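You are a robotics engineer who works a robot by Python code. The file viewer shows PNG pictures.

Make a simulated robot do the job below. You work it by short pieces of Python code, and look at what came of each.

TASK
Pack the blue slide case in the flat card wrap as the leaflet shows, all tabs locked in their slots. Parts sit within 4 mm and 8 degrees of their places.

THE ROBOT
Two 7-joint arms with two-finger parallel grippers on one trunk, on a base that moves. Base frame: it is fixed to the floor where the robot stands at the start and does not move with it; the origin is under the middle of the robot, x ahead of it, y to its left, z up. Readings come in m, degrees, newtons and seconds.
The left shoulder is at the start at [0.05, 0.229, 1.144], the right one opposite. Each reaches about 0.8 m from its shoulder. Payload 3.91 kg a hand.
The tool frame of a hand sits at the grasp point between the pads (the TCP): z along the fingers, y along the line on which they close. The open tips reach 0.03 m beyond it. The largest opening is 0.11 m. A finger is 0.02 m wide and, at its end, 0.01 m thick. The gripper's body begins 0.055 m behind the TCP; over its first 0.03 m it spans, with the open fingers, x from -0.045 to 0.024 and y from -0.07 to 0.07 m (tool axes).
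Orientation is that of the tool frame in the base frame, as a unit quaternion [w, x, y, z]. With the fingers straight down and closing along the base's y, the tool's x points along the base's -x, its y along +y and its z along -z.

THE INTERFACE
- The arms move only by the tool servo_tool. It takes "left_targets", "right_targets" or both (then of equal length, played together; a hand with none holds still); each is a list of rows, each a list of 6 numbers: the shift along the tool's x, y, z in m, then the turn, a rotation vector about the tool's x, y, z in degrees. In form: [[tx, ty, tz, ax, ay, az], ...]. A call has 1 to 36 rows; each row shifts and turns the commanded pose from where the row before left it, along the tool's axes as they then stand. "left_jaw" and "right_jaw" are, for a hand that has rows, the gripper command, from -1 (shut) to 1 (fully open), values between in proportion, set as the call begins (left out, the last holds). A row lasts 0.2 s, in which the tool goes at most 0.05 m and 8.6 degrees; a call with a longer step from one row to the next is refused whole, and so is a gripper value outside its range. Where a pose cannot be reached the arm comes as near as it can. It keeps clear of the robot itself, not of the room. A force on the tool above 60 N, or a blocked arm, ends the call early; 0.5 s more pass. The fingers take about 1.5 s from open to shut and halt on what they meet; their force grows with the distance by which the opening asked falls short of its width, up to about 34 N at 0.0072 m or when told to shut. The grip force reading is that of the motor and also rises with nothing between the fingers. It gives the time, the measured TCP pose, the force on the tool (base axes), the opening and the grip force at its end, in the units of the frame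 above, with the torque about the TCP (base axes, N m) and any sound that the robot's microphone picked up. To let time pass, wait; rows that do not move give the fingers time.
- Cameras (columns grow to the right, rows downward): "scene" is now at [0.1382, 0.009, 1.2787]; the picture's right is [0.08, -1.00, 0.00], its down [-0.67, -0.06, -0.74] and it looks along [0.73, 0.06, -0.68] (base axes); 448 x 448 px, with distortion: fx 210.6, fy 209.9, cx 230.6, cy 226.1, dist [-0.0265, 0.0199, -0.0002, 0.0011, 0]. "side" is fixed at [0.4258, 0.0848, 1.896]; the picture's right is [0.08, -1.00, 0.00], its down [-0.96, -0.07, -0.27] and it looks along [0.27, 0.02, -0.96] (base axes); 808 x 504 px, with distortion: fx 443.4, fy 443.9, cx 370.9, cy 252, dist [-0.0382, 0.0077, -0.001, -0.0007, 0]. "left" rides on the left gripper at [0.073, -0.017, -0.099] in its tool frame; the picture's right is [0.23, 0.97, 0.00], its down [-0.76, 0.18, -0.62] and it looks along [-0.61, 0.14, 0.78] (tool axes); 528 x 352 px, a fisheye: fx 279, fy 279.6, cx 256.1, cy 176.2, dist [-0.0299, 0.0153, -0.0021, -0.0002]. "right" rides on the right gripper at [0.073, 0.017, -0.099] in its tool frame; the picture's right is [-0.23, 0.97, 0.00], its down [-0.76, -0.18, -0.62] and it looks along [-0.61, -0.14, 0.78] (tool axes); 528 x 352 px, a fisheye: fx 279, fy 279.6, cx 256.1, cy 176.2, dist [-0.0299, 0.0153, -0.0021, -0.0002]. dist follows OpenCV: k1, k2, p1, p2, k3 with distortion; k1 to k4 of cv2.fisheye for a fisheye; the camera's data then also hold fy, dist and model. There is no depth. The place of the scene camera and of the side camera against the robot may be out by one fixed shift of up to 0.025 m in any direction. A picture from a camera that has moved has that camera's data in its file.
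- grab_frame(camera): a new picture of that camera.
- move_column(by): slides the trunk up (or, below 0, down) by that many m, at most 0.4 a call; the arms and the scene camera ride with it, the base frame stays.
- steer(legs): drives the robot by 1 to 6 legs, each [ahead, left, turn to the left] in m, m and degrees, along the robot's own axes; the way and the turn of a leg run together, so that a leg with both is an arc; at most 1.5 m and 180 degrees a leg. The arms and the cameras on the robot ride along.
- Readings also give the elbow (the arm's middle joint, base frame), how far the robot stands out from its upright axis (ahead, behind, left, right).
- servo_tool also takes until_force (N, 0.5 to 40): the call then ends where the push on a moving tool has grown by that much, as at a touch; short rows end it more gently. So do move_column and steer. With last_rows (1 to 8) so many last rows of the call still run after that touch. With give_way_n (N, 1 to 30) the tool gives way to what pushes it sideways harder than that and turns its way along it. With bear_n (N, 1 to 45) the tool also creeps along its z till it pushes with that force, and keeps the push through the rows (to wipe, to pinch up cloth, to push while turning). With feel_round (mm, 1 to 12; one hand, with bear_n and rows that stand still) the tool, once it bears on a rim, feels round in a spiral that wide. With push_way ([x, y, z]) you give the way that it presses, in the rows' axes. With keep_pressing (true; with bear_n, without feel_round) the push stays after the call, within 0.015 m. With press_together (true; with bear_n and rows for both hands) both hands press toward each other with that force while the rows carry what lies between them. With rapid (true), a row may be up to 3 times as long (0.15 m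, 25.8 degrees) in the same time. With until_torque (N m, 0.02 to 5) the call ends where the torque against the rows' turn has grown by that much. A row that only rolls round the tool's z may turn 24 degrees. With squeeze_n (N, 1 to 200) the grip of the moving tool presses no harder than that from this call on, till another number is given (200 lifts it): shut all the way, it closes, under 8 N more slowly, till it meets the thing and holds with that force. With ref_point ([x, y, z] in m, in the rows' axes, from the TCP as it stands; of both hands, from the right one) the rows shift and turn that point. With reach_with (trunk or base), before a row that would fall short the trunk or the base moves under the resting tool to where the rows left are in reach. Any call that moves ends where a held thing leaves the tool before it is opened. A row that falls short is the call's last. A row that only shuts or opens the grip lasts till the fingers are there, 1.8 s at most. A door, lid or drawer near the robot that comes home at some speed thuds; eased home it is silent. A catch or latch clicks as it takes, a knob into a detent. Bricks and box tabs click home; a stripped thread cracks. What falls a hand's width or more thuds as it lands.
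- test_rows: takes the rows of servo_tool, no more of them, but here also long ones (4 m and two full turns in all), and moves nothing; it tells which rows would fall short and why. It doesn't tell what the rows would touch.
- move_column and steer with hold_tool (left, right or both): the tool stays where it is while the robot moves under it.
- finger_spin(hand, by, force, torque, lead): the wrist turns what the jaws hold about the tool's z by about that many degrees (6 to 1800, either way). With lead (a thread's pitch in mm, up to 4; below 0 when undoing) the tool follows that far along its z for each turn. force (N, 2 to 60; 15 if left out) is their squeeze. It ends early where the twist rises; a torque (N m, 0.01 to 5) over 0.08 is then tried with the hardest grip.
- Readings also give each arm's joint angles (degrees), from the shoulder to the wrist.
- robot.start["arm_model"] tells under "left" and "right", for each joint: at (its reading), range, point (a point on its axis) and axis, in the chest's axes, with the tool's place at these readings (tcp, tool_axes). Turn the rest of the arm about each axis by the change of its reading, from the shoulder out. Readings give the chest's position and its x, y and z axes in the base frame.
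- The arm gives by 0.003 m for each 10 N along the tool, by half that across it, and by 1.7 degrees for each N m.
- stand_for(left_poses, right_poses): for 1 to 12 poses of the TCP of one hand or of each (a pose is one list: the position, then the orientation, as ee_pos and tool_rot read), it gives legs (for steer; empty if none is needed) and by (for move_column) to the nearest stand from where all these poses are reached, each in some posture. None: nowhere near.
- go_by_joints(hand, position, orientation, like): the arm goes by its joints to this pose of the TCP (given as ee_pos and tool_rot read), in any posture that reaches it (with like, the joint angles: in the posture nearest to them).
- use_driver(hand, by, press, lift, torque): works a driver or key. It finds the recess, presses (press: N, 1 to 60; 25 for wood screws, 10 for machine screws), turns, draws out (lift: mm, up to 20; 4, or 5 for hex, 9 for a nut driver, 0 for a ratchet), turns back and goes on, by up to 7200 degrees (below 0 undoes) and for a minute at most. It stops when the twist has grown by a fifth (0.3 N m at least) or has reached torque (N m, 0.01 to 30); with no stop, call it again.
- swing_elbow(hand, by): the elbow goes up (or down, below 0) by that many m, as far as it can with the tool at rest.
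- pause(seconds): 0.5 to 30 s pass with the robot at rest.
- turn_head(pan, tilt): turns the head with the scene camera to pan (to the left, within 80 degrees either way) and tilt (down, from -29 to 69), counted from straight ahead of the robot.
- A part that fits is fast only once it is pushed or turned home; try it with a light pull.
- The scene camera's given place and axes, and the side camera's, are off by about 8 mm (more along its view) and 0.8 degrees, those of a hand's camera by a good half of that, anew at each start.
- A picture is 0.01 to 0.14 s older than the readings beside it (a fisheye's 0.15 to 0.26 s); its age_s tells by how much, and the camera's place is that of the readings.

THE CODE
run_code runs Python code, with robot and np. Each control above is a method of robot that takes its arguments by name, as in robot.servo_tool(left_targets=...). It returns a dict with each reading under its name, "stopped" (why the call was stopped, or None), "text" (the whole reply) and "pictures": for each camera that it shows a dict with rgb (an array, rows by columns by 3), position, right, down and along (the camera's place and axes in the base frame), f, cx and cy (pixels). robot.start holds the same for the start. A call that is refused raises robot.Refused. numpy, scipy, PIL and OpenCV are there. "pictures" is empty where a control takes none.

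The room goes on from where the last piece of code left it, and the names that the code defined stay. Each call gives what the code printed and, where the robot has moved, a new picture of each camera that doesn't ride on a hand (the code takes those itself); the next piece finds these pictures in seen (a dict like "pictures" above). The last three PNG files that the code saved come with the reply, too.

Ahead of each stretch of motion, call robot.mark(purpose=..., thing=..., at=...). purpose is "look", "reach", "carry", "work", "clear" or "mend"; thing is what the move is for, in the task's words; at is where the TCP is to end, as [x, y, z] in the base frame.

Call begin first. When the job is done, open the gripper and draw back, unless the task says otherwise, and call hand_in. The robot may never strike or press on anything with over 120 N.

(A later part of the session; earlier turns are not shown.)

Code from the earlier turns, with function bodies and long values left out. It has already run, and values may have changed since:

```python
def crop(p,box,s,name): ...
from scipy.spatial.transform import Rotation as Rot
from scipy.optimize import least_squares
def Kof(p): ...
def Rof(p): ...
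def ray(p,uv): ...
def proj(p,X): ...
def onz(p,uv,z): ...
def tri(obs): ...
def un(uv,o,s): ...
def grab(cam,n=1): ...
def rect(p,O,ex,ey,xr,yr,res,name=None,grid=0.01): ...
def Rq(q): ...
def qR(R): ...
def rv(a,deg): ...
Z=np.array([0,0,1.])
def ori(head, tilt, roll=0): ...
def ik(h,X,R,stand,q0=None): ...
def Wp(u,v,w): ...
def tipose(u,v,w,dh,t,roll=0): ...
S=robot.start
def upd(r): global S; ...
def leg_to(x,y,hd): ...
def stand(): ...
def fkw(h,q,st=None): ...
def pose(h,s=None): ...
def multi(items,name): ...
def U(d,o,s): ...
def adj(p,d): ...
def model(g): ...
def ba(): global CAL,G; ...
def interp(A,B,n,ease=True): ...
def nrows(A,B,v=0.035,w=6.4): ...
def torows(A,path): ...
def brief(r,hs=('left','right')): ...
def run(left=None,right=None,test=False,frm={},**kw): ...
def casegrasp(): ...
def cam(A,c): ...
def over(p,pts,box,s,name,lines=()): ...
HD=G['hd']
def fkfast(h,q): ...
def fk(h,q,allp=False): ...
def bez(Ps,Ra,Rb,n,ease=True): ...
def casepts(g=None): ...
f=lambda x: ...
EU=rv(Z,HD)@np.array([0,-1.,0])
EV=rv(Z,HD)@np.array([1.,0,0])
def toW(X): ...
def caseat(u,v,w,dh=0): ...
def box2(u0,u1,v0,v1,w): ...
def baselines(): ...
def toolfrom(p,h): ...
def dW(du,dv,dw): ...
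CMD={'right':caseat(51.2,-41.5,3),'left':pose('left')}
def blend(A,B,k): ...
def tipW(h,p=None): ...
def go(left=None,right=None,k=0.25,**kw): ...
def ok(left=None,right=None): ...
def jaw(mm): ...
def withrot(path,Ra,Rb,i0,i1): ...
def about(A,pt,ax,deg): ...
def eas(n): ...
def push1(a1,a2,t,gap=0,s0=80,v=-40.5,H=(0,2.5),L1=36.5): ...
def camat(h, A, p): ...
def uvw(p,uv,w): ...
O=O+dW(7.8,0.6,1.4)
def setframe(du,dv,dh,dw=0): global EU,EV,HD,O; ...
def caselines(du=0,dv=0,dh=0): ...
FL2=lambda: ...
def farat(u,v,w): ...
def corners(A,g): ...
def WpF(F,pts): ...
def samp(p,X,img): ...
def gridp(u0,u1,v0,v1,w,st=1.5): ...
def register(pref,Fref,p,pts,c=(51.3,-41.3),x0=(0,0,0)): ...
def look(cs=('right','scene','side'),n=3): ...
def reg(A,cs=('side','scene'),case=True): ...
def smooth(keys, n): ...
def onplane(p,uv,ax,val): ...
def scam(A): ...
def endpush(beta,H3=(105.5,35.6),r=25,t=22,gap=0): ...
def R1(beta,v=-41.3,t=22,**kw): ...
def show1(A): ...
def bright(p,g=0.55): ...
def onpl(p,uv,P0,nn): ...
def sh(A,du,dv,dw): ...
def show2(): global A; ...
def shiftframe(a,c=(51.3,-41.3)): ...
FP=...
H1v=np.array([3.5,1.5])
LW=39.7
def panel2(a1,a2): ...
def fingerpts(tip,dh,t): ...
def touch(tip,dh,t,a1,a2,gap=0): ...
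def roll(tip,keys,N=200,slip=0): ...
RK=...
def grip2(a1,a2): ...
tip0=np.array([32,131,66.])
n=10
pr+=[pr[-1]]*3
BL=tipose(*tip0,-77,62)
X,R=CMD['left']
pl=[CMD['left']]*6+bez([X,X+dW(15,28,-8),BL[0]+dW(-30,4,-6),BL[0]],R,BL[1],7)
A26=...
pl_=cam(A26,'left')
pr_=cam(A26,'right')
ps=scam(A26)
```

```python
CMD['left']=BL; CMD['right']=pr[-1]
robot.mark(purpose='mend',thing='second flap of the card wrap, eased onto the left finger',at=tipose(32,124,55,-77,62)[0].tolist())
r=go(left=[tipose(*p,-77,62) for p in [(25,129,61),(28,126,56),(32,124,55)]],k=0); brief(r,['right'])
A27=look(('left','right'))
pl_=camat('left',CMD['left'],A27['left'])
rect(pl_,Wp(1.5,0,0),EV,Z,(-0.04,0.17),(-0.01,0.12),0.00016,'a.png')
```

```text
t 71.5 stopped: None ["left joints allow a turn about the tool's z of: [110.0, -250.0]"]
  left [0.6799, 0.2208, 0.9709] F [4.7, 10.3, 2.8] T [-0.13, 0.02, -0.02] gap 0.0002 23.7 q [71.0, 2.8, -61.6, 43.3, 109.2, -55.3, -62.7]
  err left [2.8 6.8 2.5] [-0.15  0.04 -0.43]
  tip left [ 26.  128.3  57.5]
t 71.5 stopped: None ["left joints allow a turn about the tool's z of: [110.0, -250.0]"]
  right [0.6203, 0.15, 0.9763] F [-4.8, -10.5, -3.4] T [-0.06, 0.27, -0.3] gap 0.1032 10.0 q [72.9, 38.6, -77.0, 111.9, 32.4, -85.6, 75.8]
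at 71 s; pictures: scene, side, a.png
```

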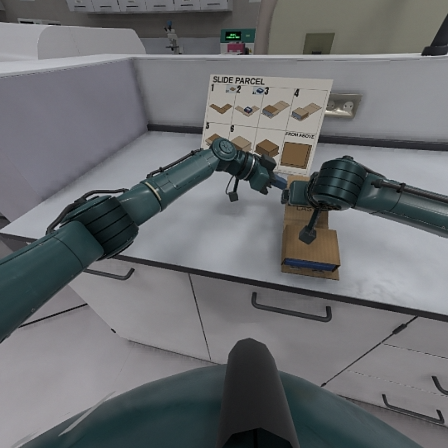

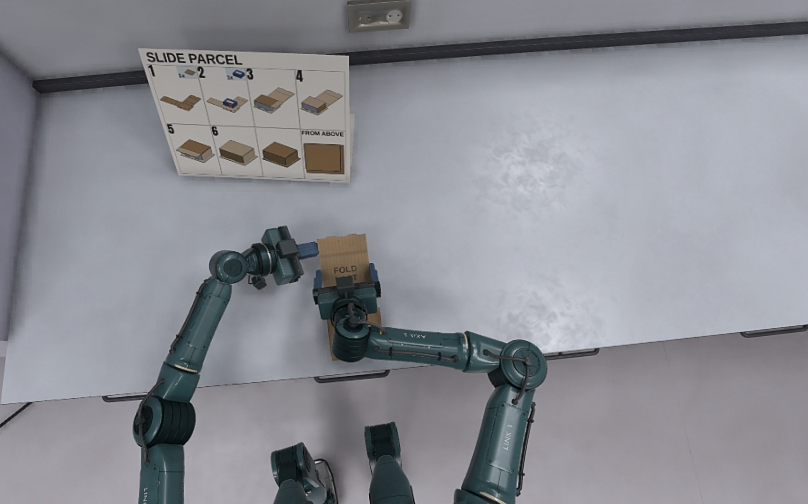

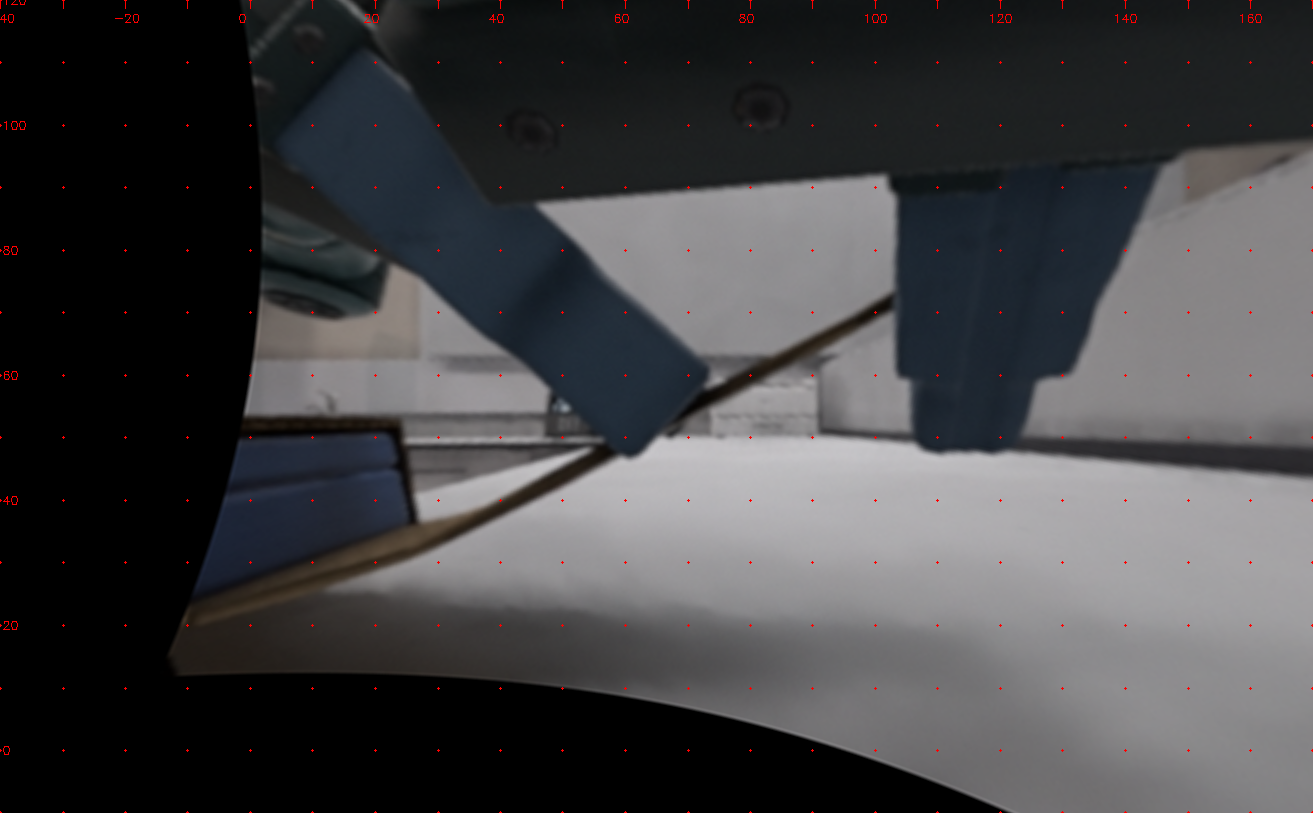

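```python
robot.mark(purpose='mend',thing='second flap of the card wrap, eased onto the left finger',at=tipose(32,124,46,-77,62)[0].tolist())
r=go(left=[tipose(*p,-77,62) for p in [(20,127,57),(15,127,54),(20,125,48),(28,124,46),(32,124,46)]],k=0); brief(r,['right'])
A27=look(('left','right'))
pl_=camat('left',CMD['left'],A27['left'])
rect(pl_,Wp(1.5,0,0),EV,Z,(-0.04,0.17),(-0.01,0.12),0.00016,'a.png')
over(cam(A27,'right'),[],(0,0,528,352),2.5,'b.png')
```

```text
t 73.0 stopped: None ["left joints allow a turn about the tool's z of: [110.0, -250.0]"]
  left [0.676, 0.2161, 0.9589] F [-0.7, 3.1, -0.7] T [-0.02, -0.02, -0.05] gap 0.0002 24.3 q [70.8, 2.7, -63.9, 43.3, 111.4, -54.3, -63.9]
  err left [-1.1  2.1 -0.5] [ 0.52  0.2  -0.05]
  tip left [ 29.8 123.1  45.4]
t 73.0 stopped: None ["left joints allow a turn about the tool's z of: [110.0, -250.0]"]
  right [0.6204, 0.1536, 0.9797] F [0.5, -2.5, 0.7] T [0.02, 0.01, -0.1] gap 0.103 9.6 q [73.2, 38.5, -76.8, 112.1, 32.1, -85.0, 75.5]
at 73 s; pictures: scene, side, a.png, b.png
```

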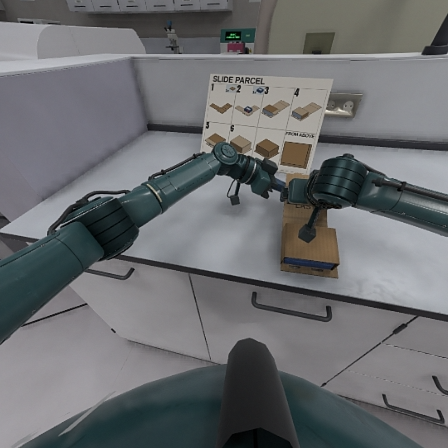

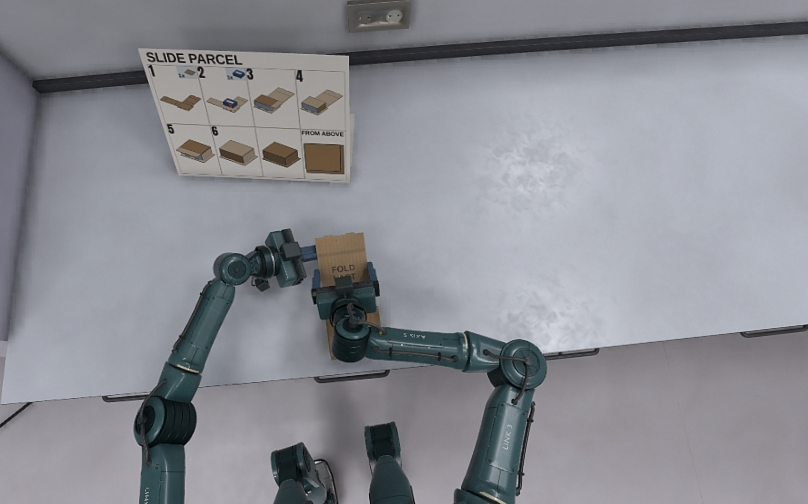

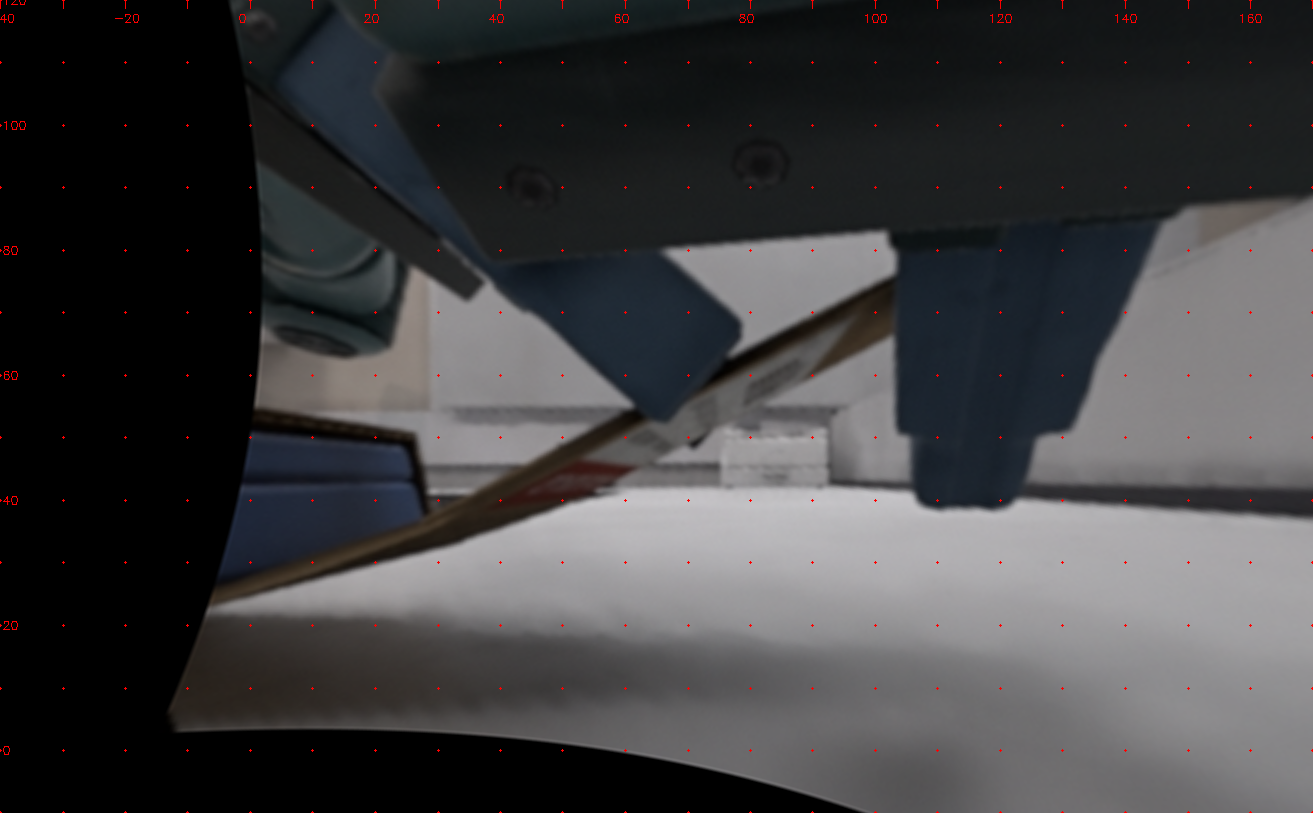

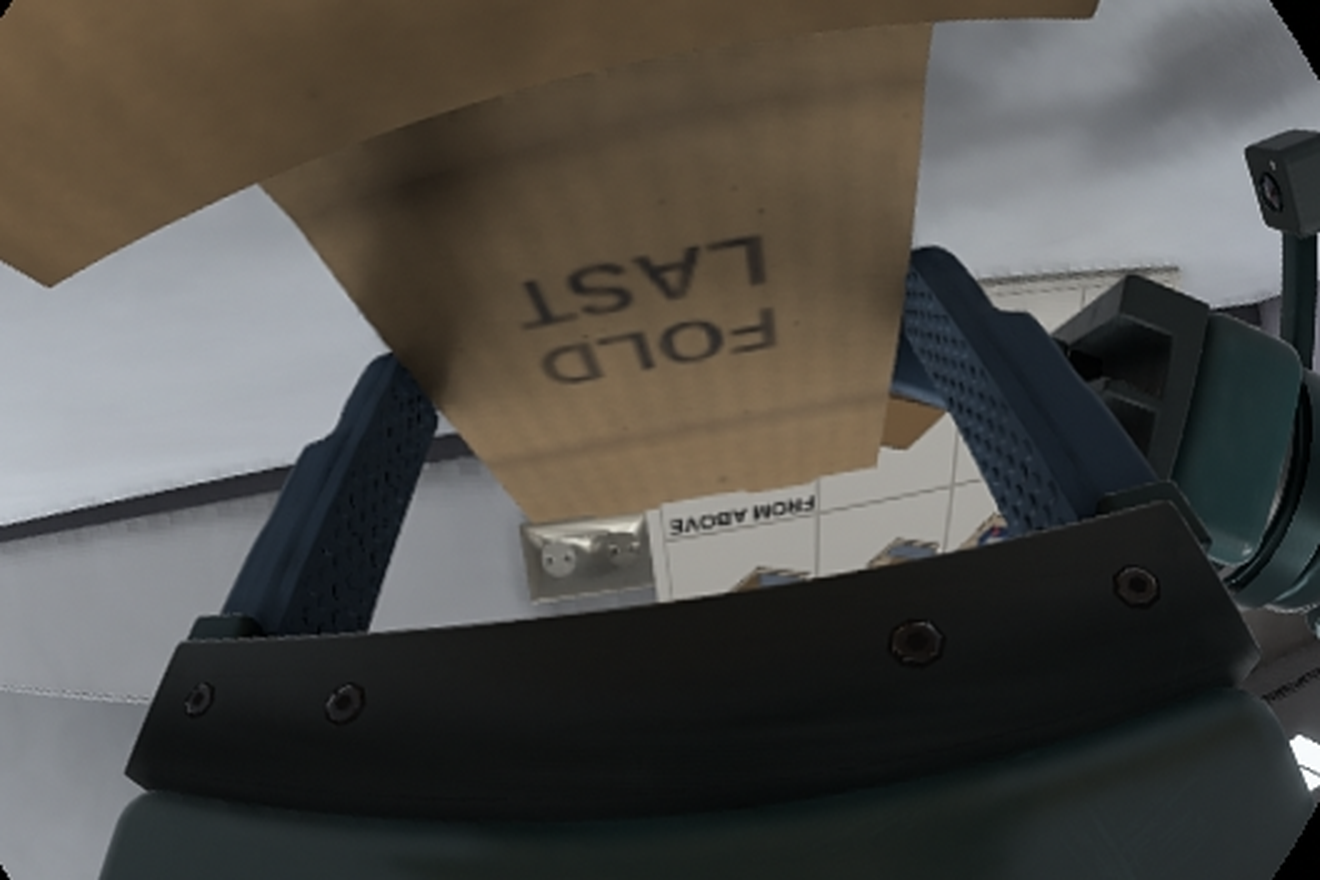

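```python
R0_=CMD['right']; B=tipose(64,-76,60,0,52)
p1=[sh(R0_,0,-8,8),sh(R0_,0,-24,19)]
pr=bez([p1[-1][0],p1[-1][0]+dW(0,-45,14),B[0]+dW(0,10,25),B[0]],R0_[1],B[1],7)
print(np.array([tipW('right',p) for p in p1+pr]))
if ok(right=p1+pr):
    robot.mark(purpose='reach',thing='top of the half-closed wrap, to hold it down',at=tipose(64,-56,46,0,52)[0].tolist())
    upd(robot.servo_tool(right_targets=[[0]*6],right_jaw=1,squeeze_n=200))
    r=go(right=p1,k=0)
    r=go(right=pr,right_jaw=jaw(36)); brief(r,['left'])
    A28=look(('left','right','scene','side'))
    rect(camat('left',CMD['left'],A28['left']),Wp(1.5,0,0),EV,Z,(-0.04,0.17),(-0.01,0.12),0.00016,'a.png')
    over(camat('right',CMD['right'],A28['right']),[],(60,0,460,260),3.3,'b.png',baselines())
    over(scam(A28),[],(220,150,380,300),7,'c.png',baselines())
```

```text
[[ 53.4  64.3  67.8]
 [ 53.4  48.3  78.8]
 [ 53.6  36.6  82. ]
 [ 54.6  17.8  84.9]
 [ 56.5  -5.3  85.8]
 [ 59.  -29.7  83.7]
 [ 61.6 -52.1  78.1]
 [ 63.4 -68.7  69.3]
 [ 64.  -76.   60. ]]
every row is in reach
t 74.4 stopped: None ["right joints allow a turn about the tool's z of: [160.0, -290.0]"]
  right [0.599, 0.148, 0.9986] F [0.1, -0.1, -0.1] T [-0.01, 0.01, 0.03] gap 0.1102 0.0 q [74.2, 39.3, -75.3, 117.4, 33.8, -89.8, 76.8]
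  err right [1.1 0.5 0.4] [ 0.2  -0.06 -0.03]
  tip right [53.3 49.5 79.2]
t 76.1 stopped: None ["right joints allow a turn about the tool's z of: [150.0, -320.0]"]
  right [0.4778, 0.1098, 0.9787] F [0.2, -0.3, 1.1] T [-0.02, -0.01, -0.01] gap 0.0361 0.1 q [68.8, 42.9, -82.4, 143.4, 22.2, -105.4, 91.7]
  err right [-0.   0.6  0.9] [ 0.03 -0.15 -0.03]
  tip right [ 63.4 -75.8  61. ]
t 76.1 stopped: None ["right joints allow a turn about the tool's z of: [150.0, -320.0]"]
  left [0.6768, 0.2144, 0.9608] F [0.5, 0.3, -0.3] T [-0.02, 0.02, -0.03] gap 0.0002 23.6 q [70.8, 2.5, -63.9, 43.1, 111.3, -54.2, -63.9]
at 76 s; pictures: scene, side, a.png, b.png, c.png
```

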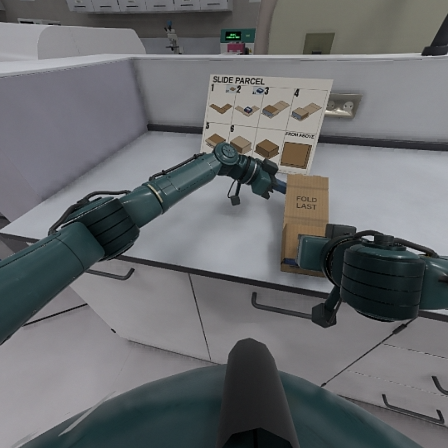

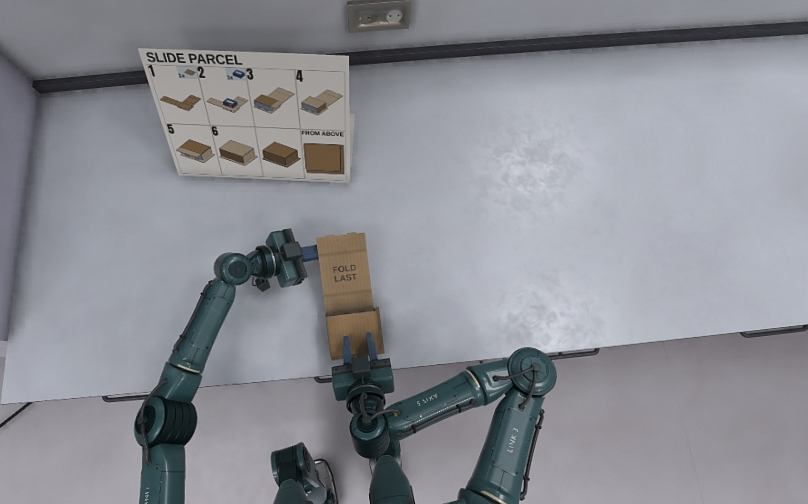

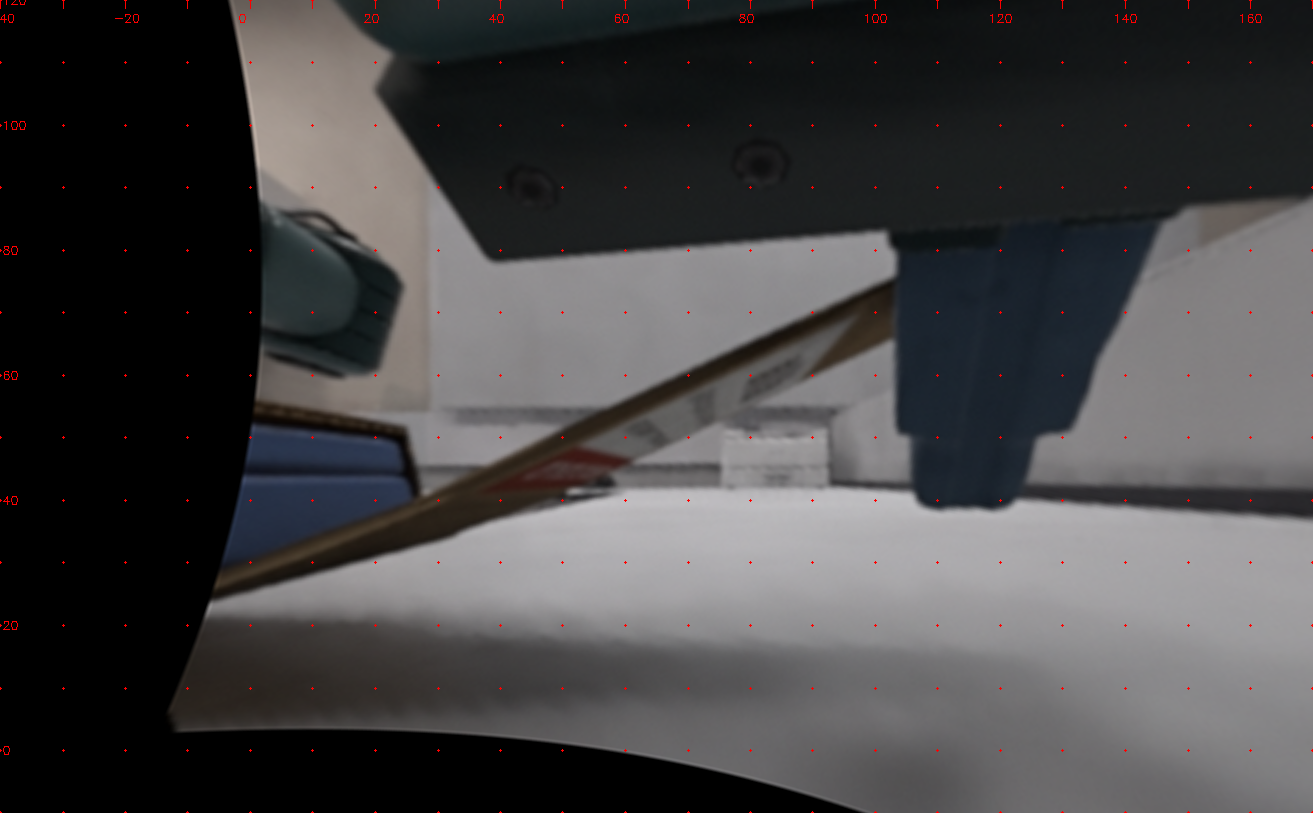

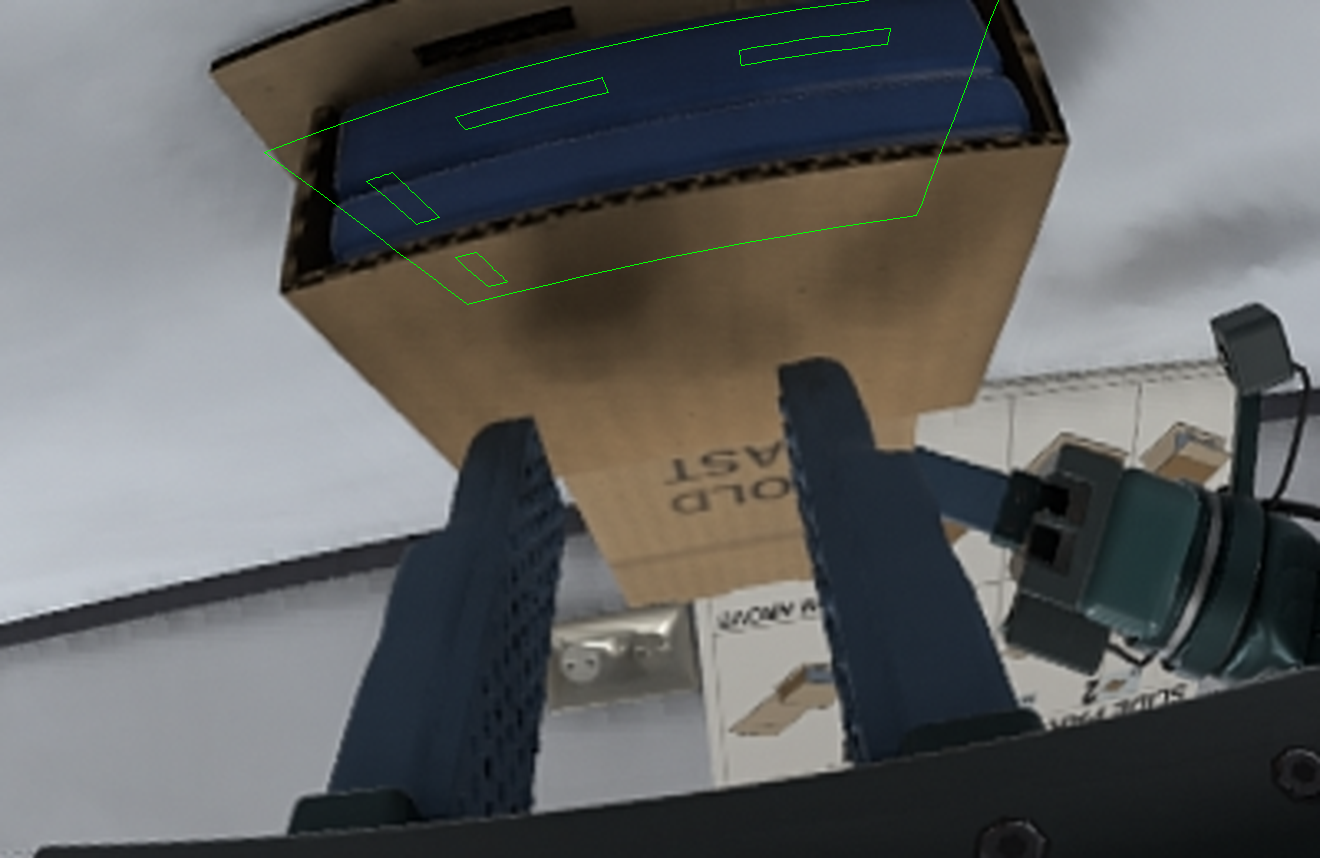

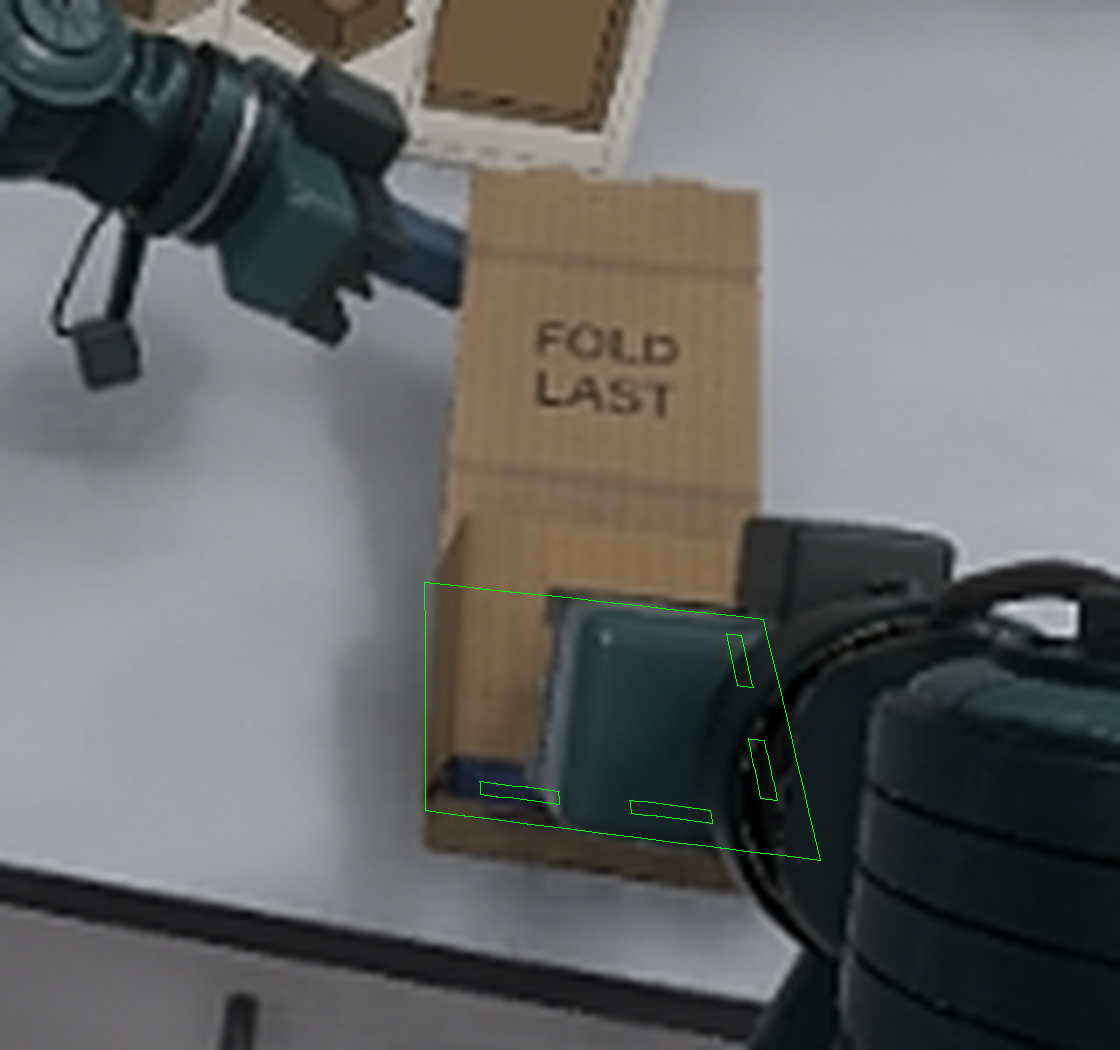

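```python
def pnp(p,pairs,free=(0,1,2,3,4,5)):
    Pm=np.array([a for a,b in pairs],float); uv=np.array([b for a,b in pairs],float); c=np.array([58,-98,0.])
    def T(y):
        x=np.zeros(6); x[list(free)]=y; return x
    f=lambda y:(proj(p,WpF((O,HD),(Pm-c)@Rot.from_rotvec(np.radians(T(y)[3:])).as_matrix().T+c+T(y)[:3]))-uv).ravel()
    s=least_squares(f,np.zeros(len(free))); return T(s.x).round(2),s.fun.round(1)
pr_=camat('right',CMD['right'],A28['right']); q=lambda x,y:un((x,y),(60,0),3.3)
x,res=pnp(pr_,[((115.7,-98,3),q(211,72)),((106,-82.8,38),q(281,294)),((-1.5,-82.8,38),q(1068,143)),((-1.5,0.2,38),q(976,402)),((86,-89,3),q(412,50)),((62,-89,3),q(572,7)),((62,-84,3),q(575,28)),((86,-84,3),q(423,68))]); print(x,res)
pr=[tipose(64,v,w,0,52) for v,w in [(-76,56.5),(-75.5,53.8),(-72,52.2),(-67,50.3),(-62,48.4),(-57,46.5),(-54,45.3),(-53.5,44.4),(-53.5,44.4),(-53.5,44.4)]]
if 11<x[3]<16 and -16<x[1]<-10 and ok(right=pr):
    robot.mark(purpose='work',thing='half-closed wrap, pressed flat on the counter',at=pr[-1][0].tolist())
    r=go(right=pr,k=0); brief(r,['left'])
    A29=look(('left','right','scene','side'))
    rect(camat('left',CMD['left'],A29['left']),Wp(1.5,0,0),EV,Z,(-0.04,0.17),(-0.01,0.12),0.00016,'a.png')
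    over(camat('right',CMD['right'],A29['right']),[],(60,0,460,260),3.3,'b.png',baselines())
    over(scam(A29),[],(220,150,380,300),7,'c.png',baselines())
```

```text
[  1.41 -12.05  -8.15  15.82   0.42  -1.64] [-0.6  0.4  2.3 -1.9  1.1  0.6  0.   0.3 -0.7 -0.5 -1.5 -0.1 -0.1  0.7 -0.6  0.6]
every row is in reach
t 78.3 stopped: None ["right joints allow a turn about the tool's z of: [150.0, -310.0]"]
  right [0.5008, 0.1149, 0.966] F [0.8, -0.4, 7.2] T [0.05, -0.13, -0.02] gap 0.0361 0.0 q [67.4, 44.0, -83.1, 139.0, 19.5, -99.9, 90.0]
  err right [1.  0.7 3.8] [-0.35 -0.75  0.11]
  tip right [ 63.3 -52.1  48.5]
t 78.3 stopped: None ["right joints allow a turn about the tool's z of: [150.0, -310.0]"]
  left [0.6765, 0.2144, 0.9602] F [0.5, 1.3, -1.9] T [0.0, 0.0, -0.01] gap 0.0002 23.8 q [70.7, 2.5, -63.9, 43.2, 111.3, -54.1, -64.0]
at 78 s; pictures: scene, side, a.png, b.png, c.png
```

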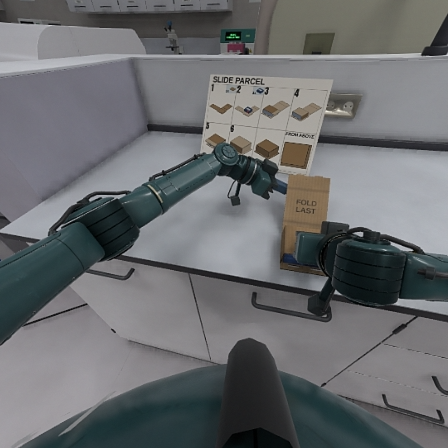

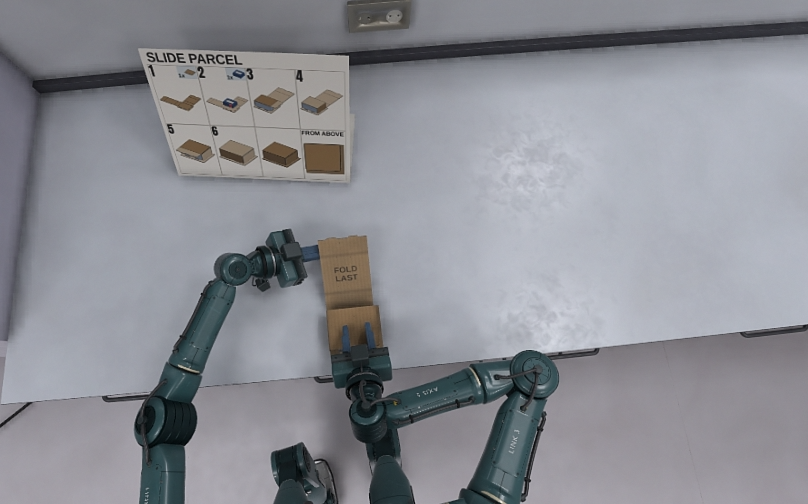

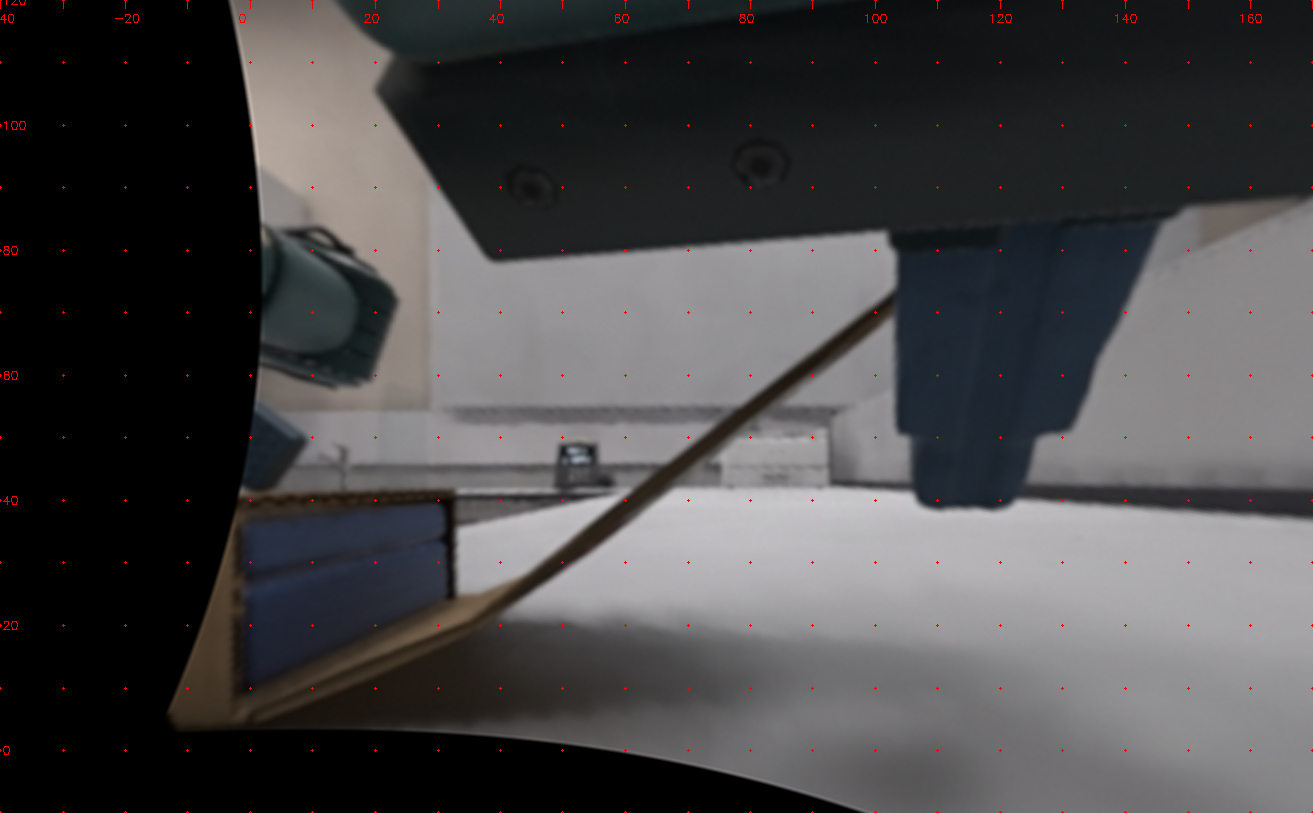

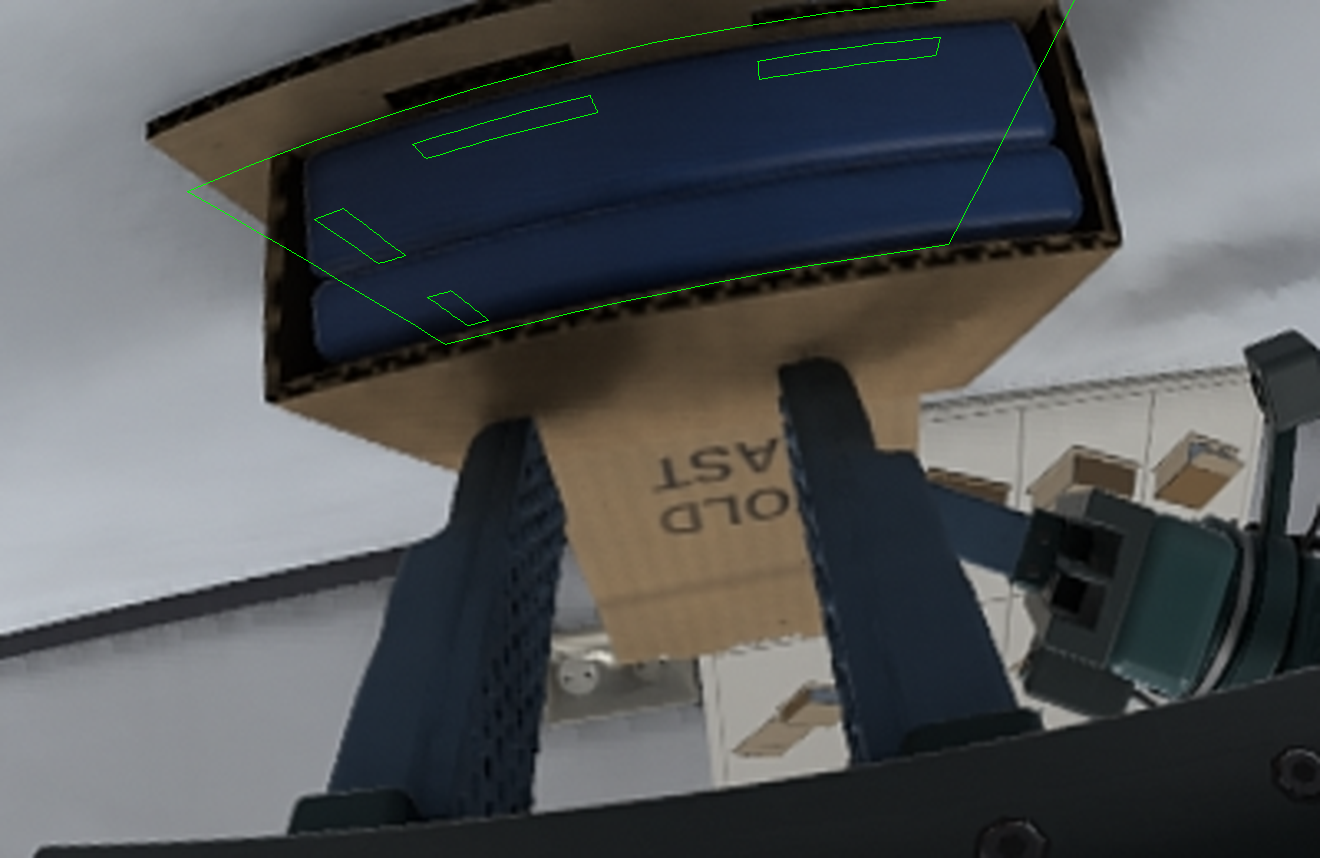

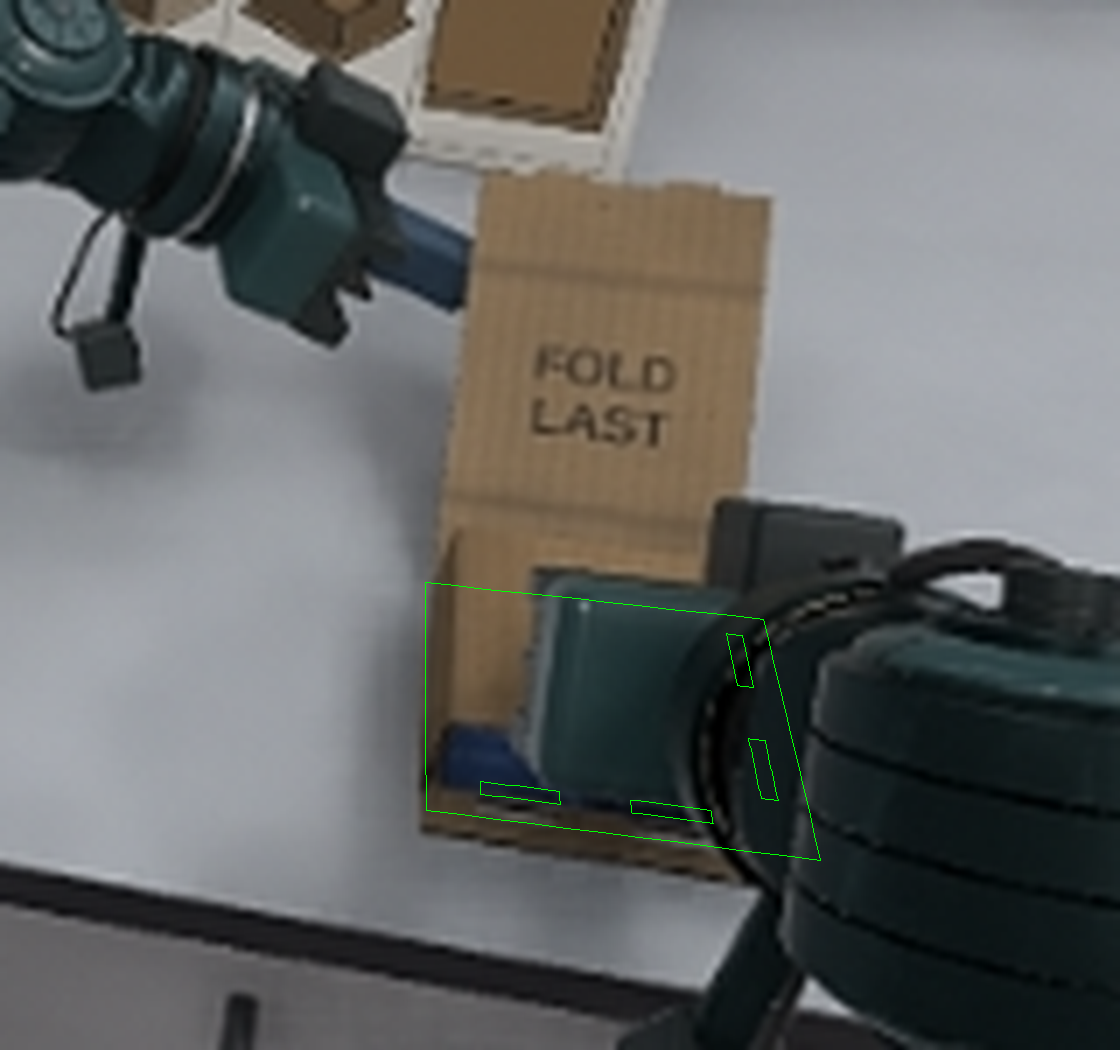

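```python
Ract=blend(pose('right'),toolfrom(A29['right'],'right'),0.5); print(tipW('right',Ract))
pr_=camat('right',Ract,A29['right'])
prs=[((115.7,-98,3),q(146,139)),((106,-82.8,38),q(265,402)),((-1.5,-82.8,38),q(1122,245)),((-1.5,0.2,38),q(968,385)),((86,-89,3),q(382,96)),((62,-89,3),q(568,44)),((62,-84,3),q(575,64)),((86,-84,3),q(397,112)),((40.5,-84,3),q(753,29))]
print(pnp(pr_,prs)); print(pnp(pr_,prs,(0,1,2,5)))
ps=scam(A29); q2=lambda x,y:un((x,y),(220,150),7)
print([uvw(ps,q2(*a),3) for a in [(420,826),(730,877)]],[uvw(ps,q2(*a),38) for a in [(441,723),(459,528)]])
crop(A29['side'],(280,220,420,385),7,'b.png')
for a,b in [((480,173),(318.3,239.5)),((774,199),(367,236.3))]: print(toW(tri([(ps,q2(*a)),(cam(A29,'side'),b)])[0]))
print(toW(tri([(ps,q2(774,199)),(pr_,q(620,662))])[0]))
print([uvw(cam(A29,'side'),a,3) for a in [(331,354)]])
```

```text
[ 63.5 -52.3  48.1]
(array([-0.55, -4.95, -1.17,  2.41, -0.  , -3.57]), array([-1. , -0.5,  3.2, -0.5,  1.8,  0.4, -0.3,  0.5, -0.4, -1.1,  0.2, -0.1,  0. ,  0.1, -1. , -0.4, -2.9,  1.7]))
(array([-0.85, -6.  , -0.16,  0.  ,  0.  , -3.75]), array([-2. ,  0.5,  4.2,  0.6,  1.8,  1.7, -1.6, -3.7, -0.6, -1. ,  0.6, -0.2,  0.3, -0.2, -1.3, -0.7, -2.2,  1.3]))
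[array([  -2. , -104.3,    3. ]), array([  88.3, -108.5,    3. ])] [array([ -1.1, -92.6,  38. ]), array([ 5.8, -5.4, 38. ])]
[  8.437  134.7766  94.0191]
[112.0051 125.735   97.5827]
[111.2449 126.556   97.2068]
[array([  0.7, -98.4,   3. ])]
at 78 s; pictures: b.png
```

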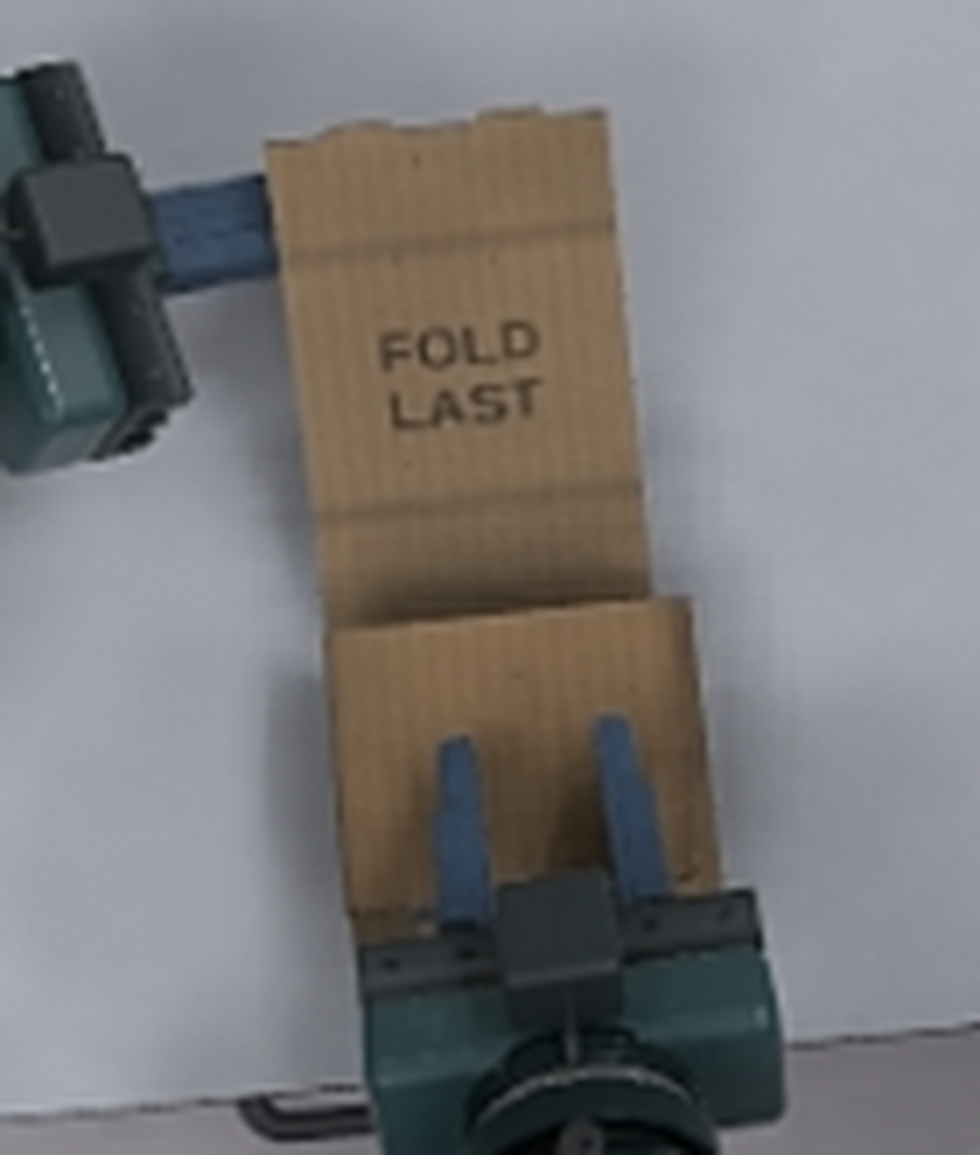

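```python
HDold=HD; shiftframe(np.array([-1.3,-6.5,-2.8]),c=(58,-98))
tl=tipW('left',CMD['left']); print(tl,tipW('left'),tipW('right',Ract)); dh0=-77+2.8
pl_=camat('left',CMD['left'],A29['left'])
rect(pl_,Wp(0.5,0,0),EV,Z,(-0.04,0.17),(-0.01,0.12),0.00016,'a.png')
print(touch(tl,dh0,62,27,11))
def roll(tip,keys,N=240,slip=0):
    K=np.array(keys,float); ph=K[:,0]+K[:,1]; out=[]; prev=None
    for f in np.linspace(ph[0],ph[-1],N):
        a1,a2,dh,t=[np.interp(f,ph,K[:,j]) for j in range(4)]; H,e,n=panel2(a1,a2); M=np.array([EU,EV,Z])@ori(HD+dh,t)
        if prev is not None:
            c=M@prev[1]; tip=np.r_[prev[2]-c[0],H+(prev[0]+slip/N)*e-1.5*n-c[1:]]
        tip,s,c,_=touch(tip,dh,t,a1,a2); prev=(s,M.T@c,tip[0]+c[0]); out.append(np.r_[tip,dh,t,f,s,prev[2]])
    return np.array(out)
RK=[(27,11,dh0,62),(55,13,-80,65),(78,16,-90,68),(91,22,-92,68),(92,50,-92,65),(91,70,-91,62),(90,90,-90,60)]
TR=roll(tl,RK); print(TR[::12].round(0),TR[-1])
```

```text
[ 22.2 129.   46. ] [ 21.7 128.3  46.7] [ 62.3 -45.5  48.1]
(array([ 22.2   , 128.5136,  46.6225]), np.float64(86.58549077771174), array([-20.9815, -20.4869,  25.0262]), np.float64(0.7899801566163491))
[[ 22. 129.  47. -74.  62.  38.  87.   1.]
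 [ 23. 119.  59. -76.  63.  45.  87.   1.]
 [ 24. 108.  70. -77.  63.  52.  87.   1.]
 [ 25.  95.  80. -78.  64.  59.  87.   1.]
 [ 25.  82.  89. -80.  65.  67.  87.   1.]
 [ 26.  67.  95. -82.  66.  74.  87.   1.]
 [ 28.  51. 100. -85.  66.  81.  87.   1.]
 [ 29.  35. 103. -88.  67.  88.  87.   1.]
 [ 29.  19. 105. -90.  68.  95.  85.   5.]
 [ 30.   7. 104. -91.  68. 102.  56.  23.]
 [ 30.  -3. 103. -92.  68. 109.  56.  23.]
 [ 30. -12. 100. -92.  68. 116.  56.  23.]
 [ 30. -18.  97. -92.  67. 124.  56.  23.]
 [ 30. -24.  92. -92.  66. 131.  56.  23.]
 [ 30. -29.  88. -92.  65. 138.  54.  26.]
 [ 30. -34.  82. -92.  65. 145.  54.  26.]
 [ 30. -37.  77. -91.  63. 152.  54.  26.]
 [ 31. -40.  70. -91.  62. 159.  54.  26.]
 [ 31. -42.  64. -91.  61. 166.  54.  26.]
 [ 31. -43.  57. -90.  61. 173.  54.  26.]] [ 30.6959 -42.8866  51.0138 -90.      60.     180.      54.3866  25.8959]
at 78 s; pictures: a.png
```

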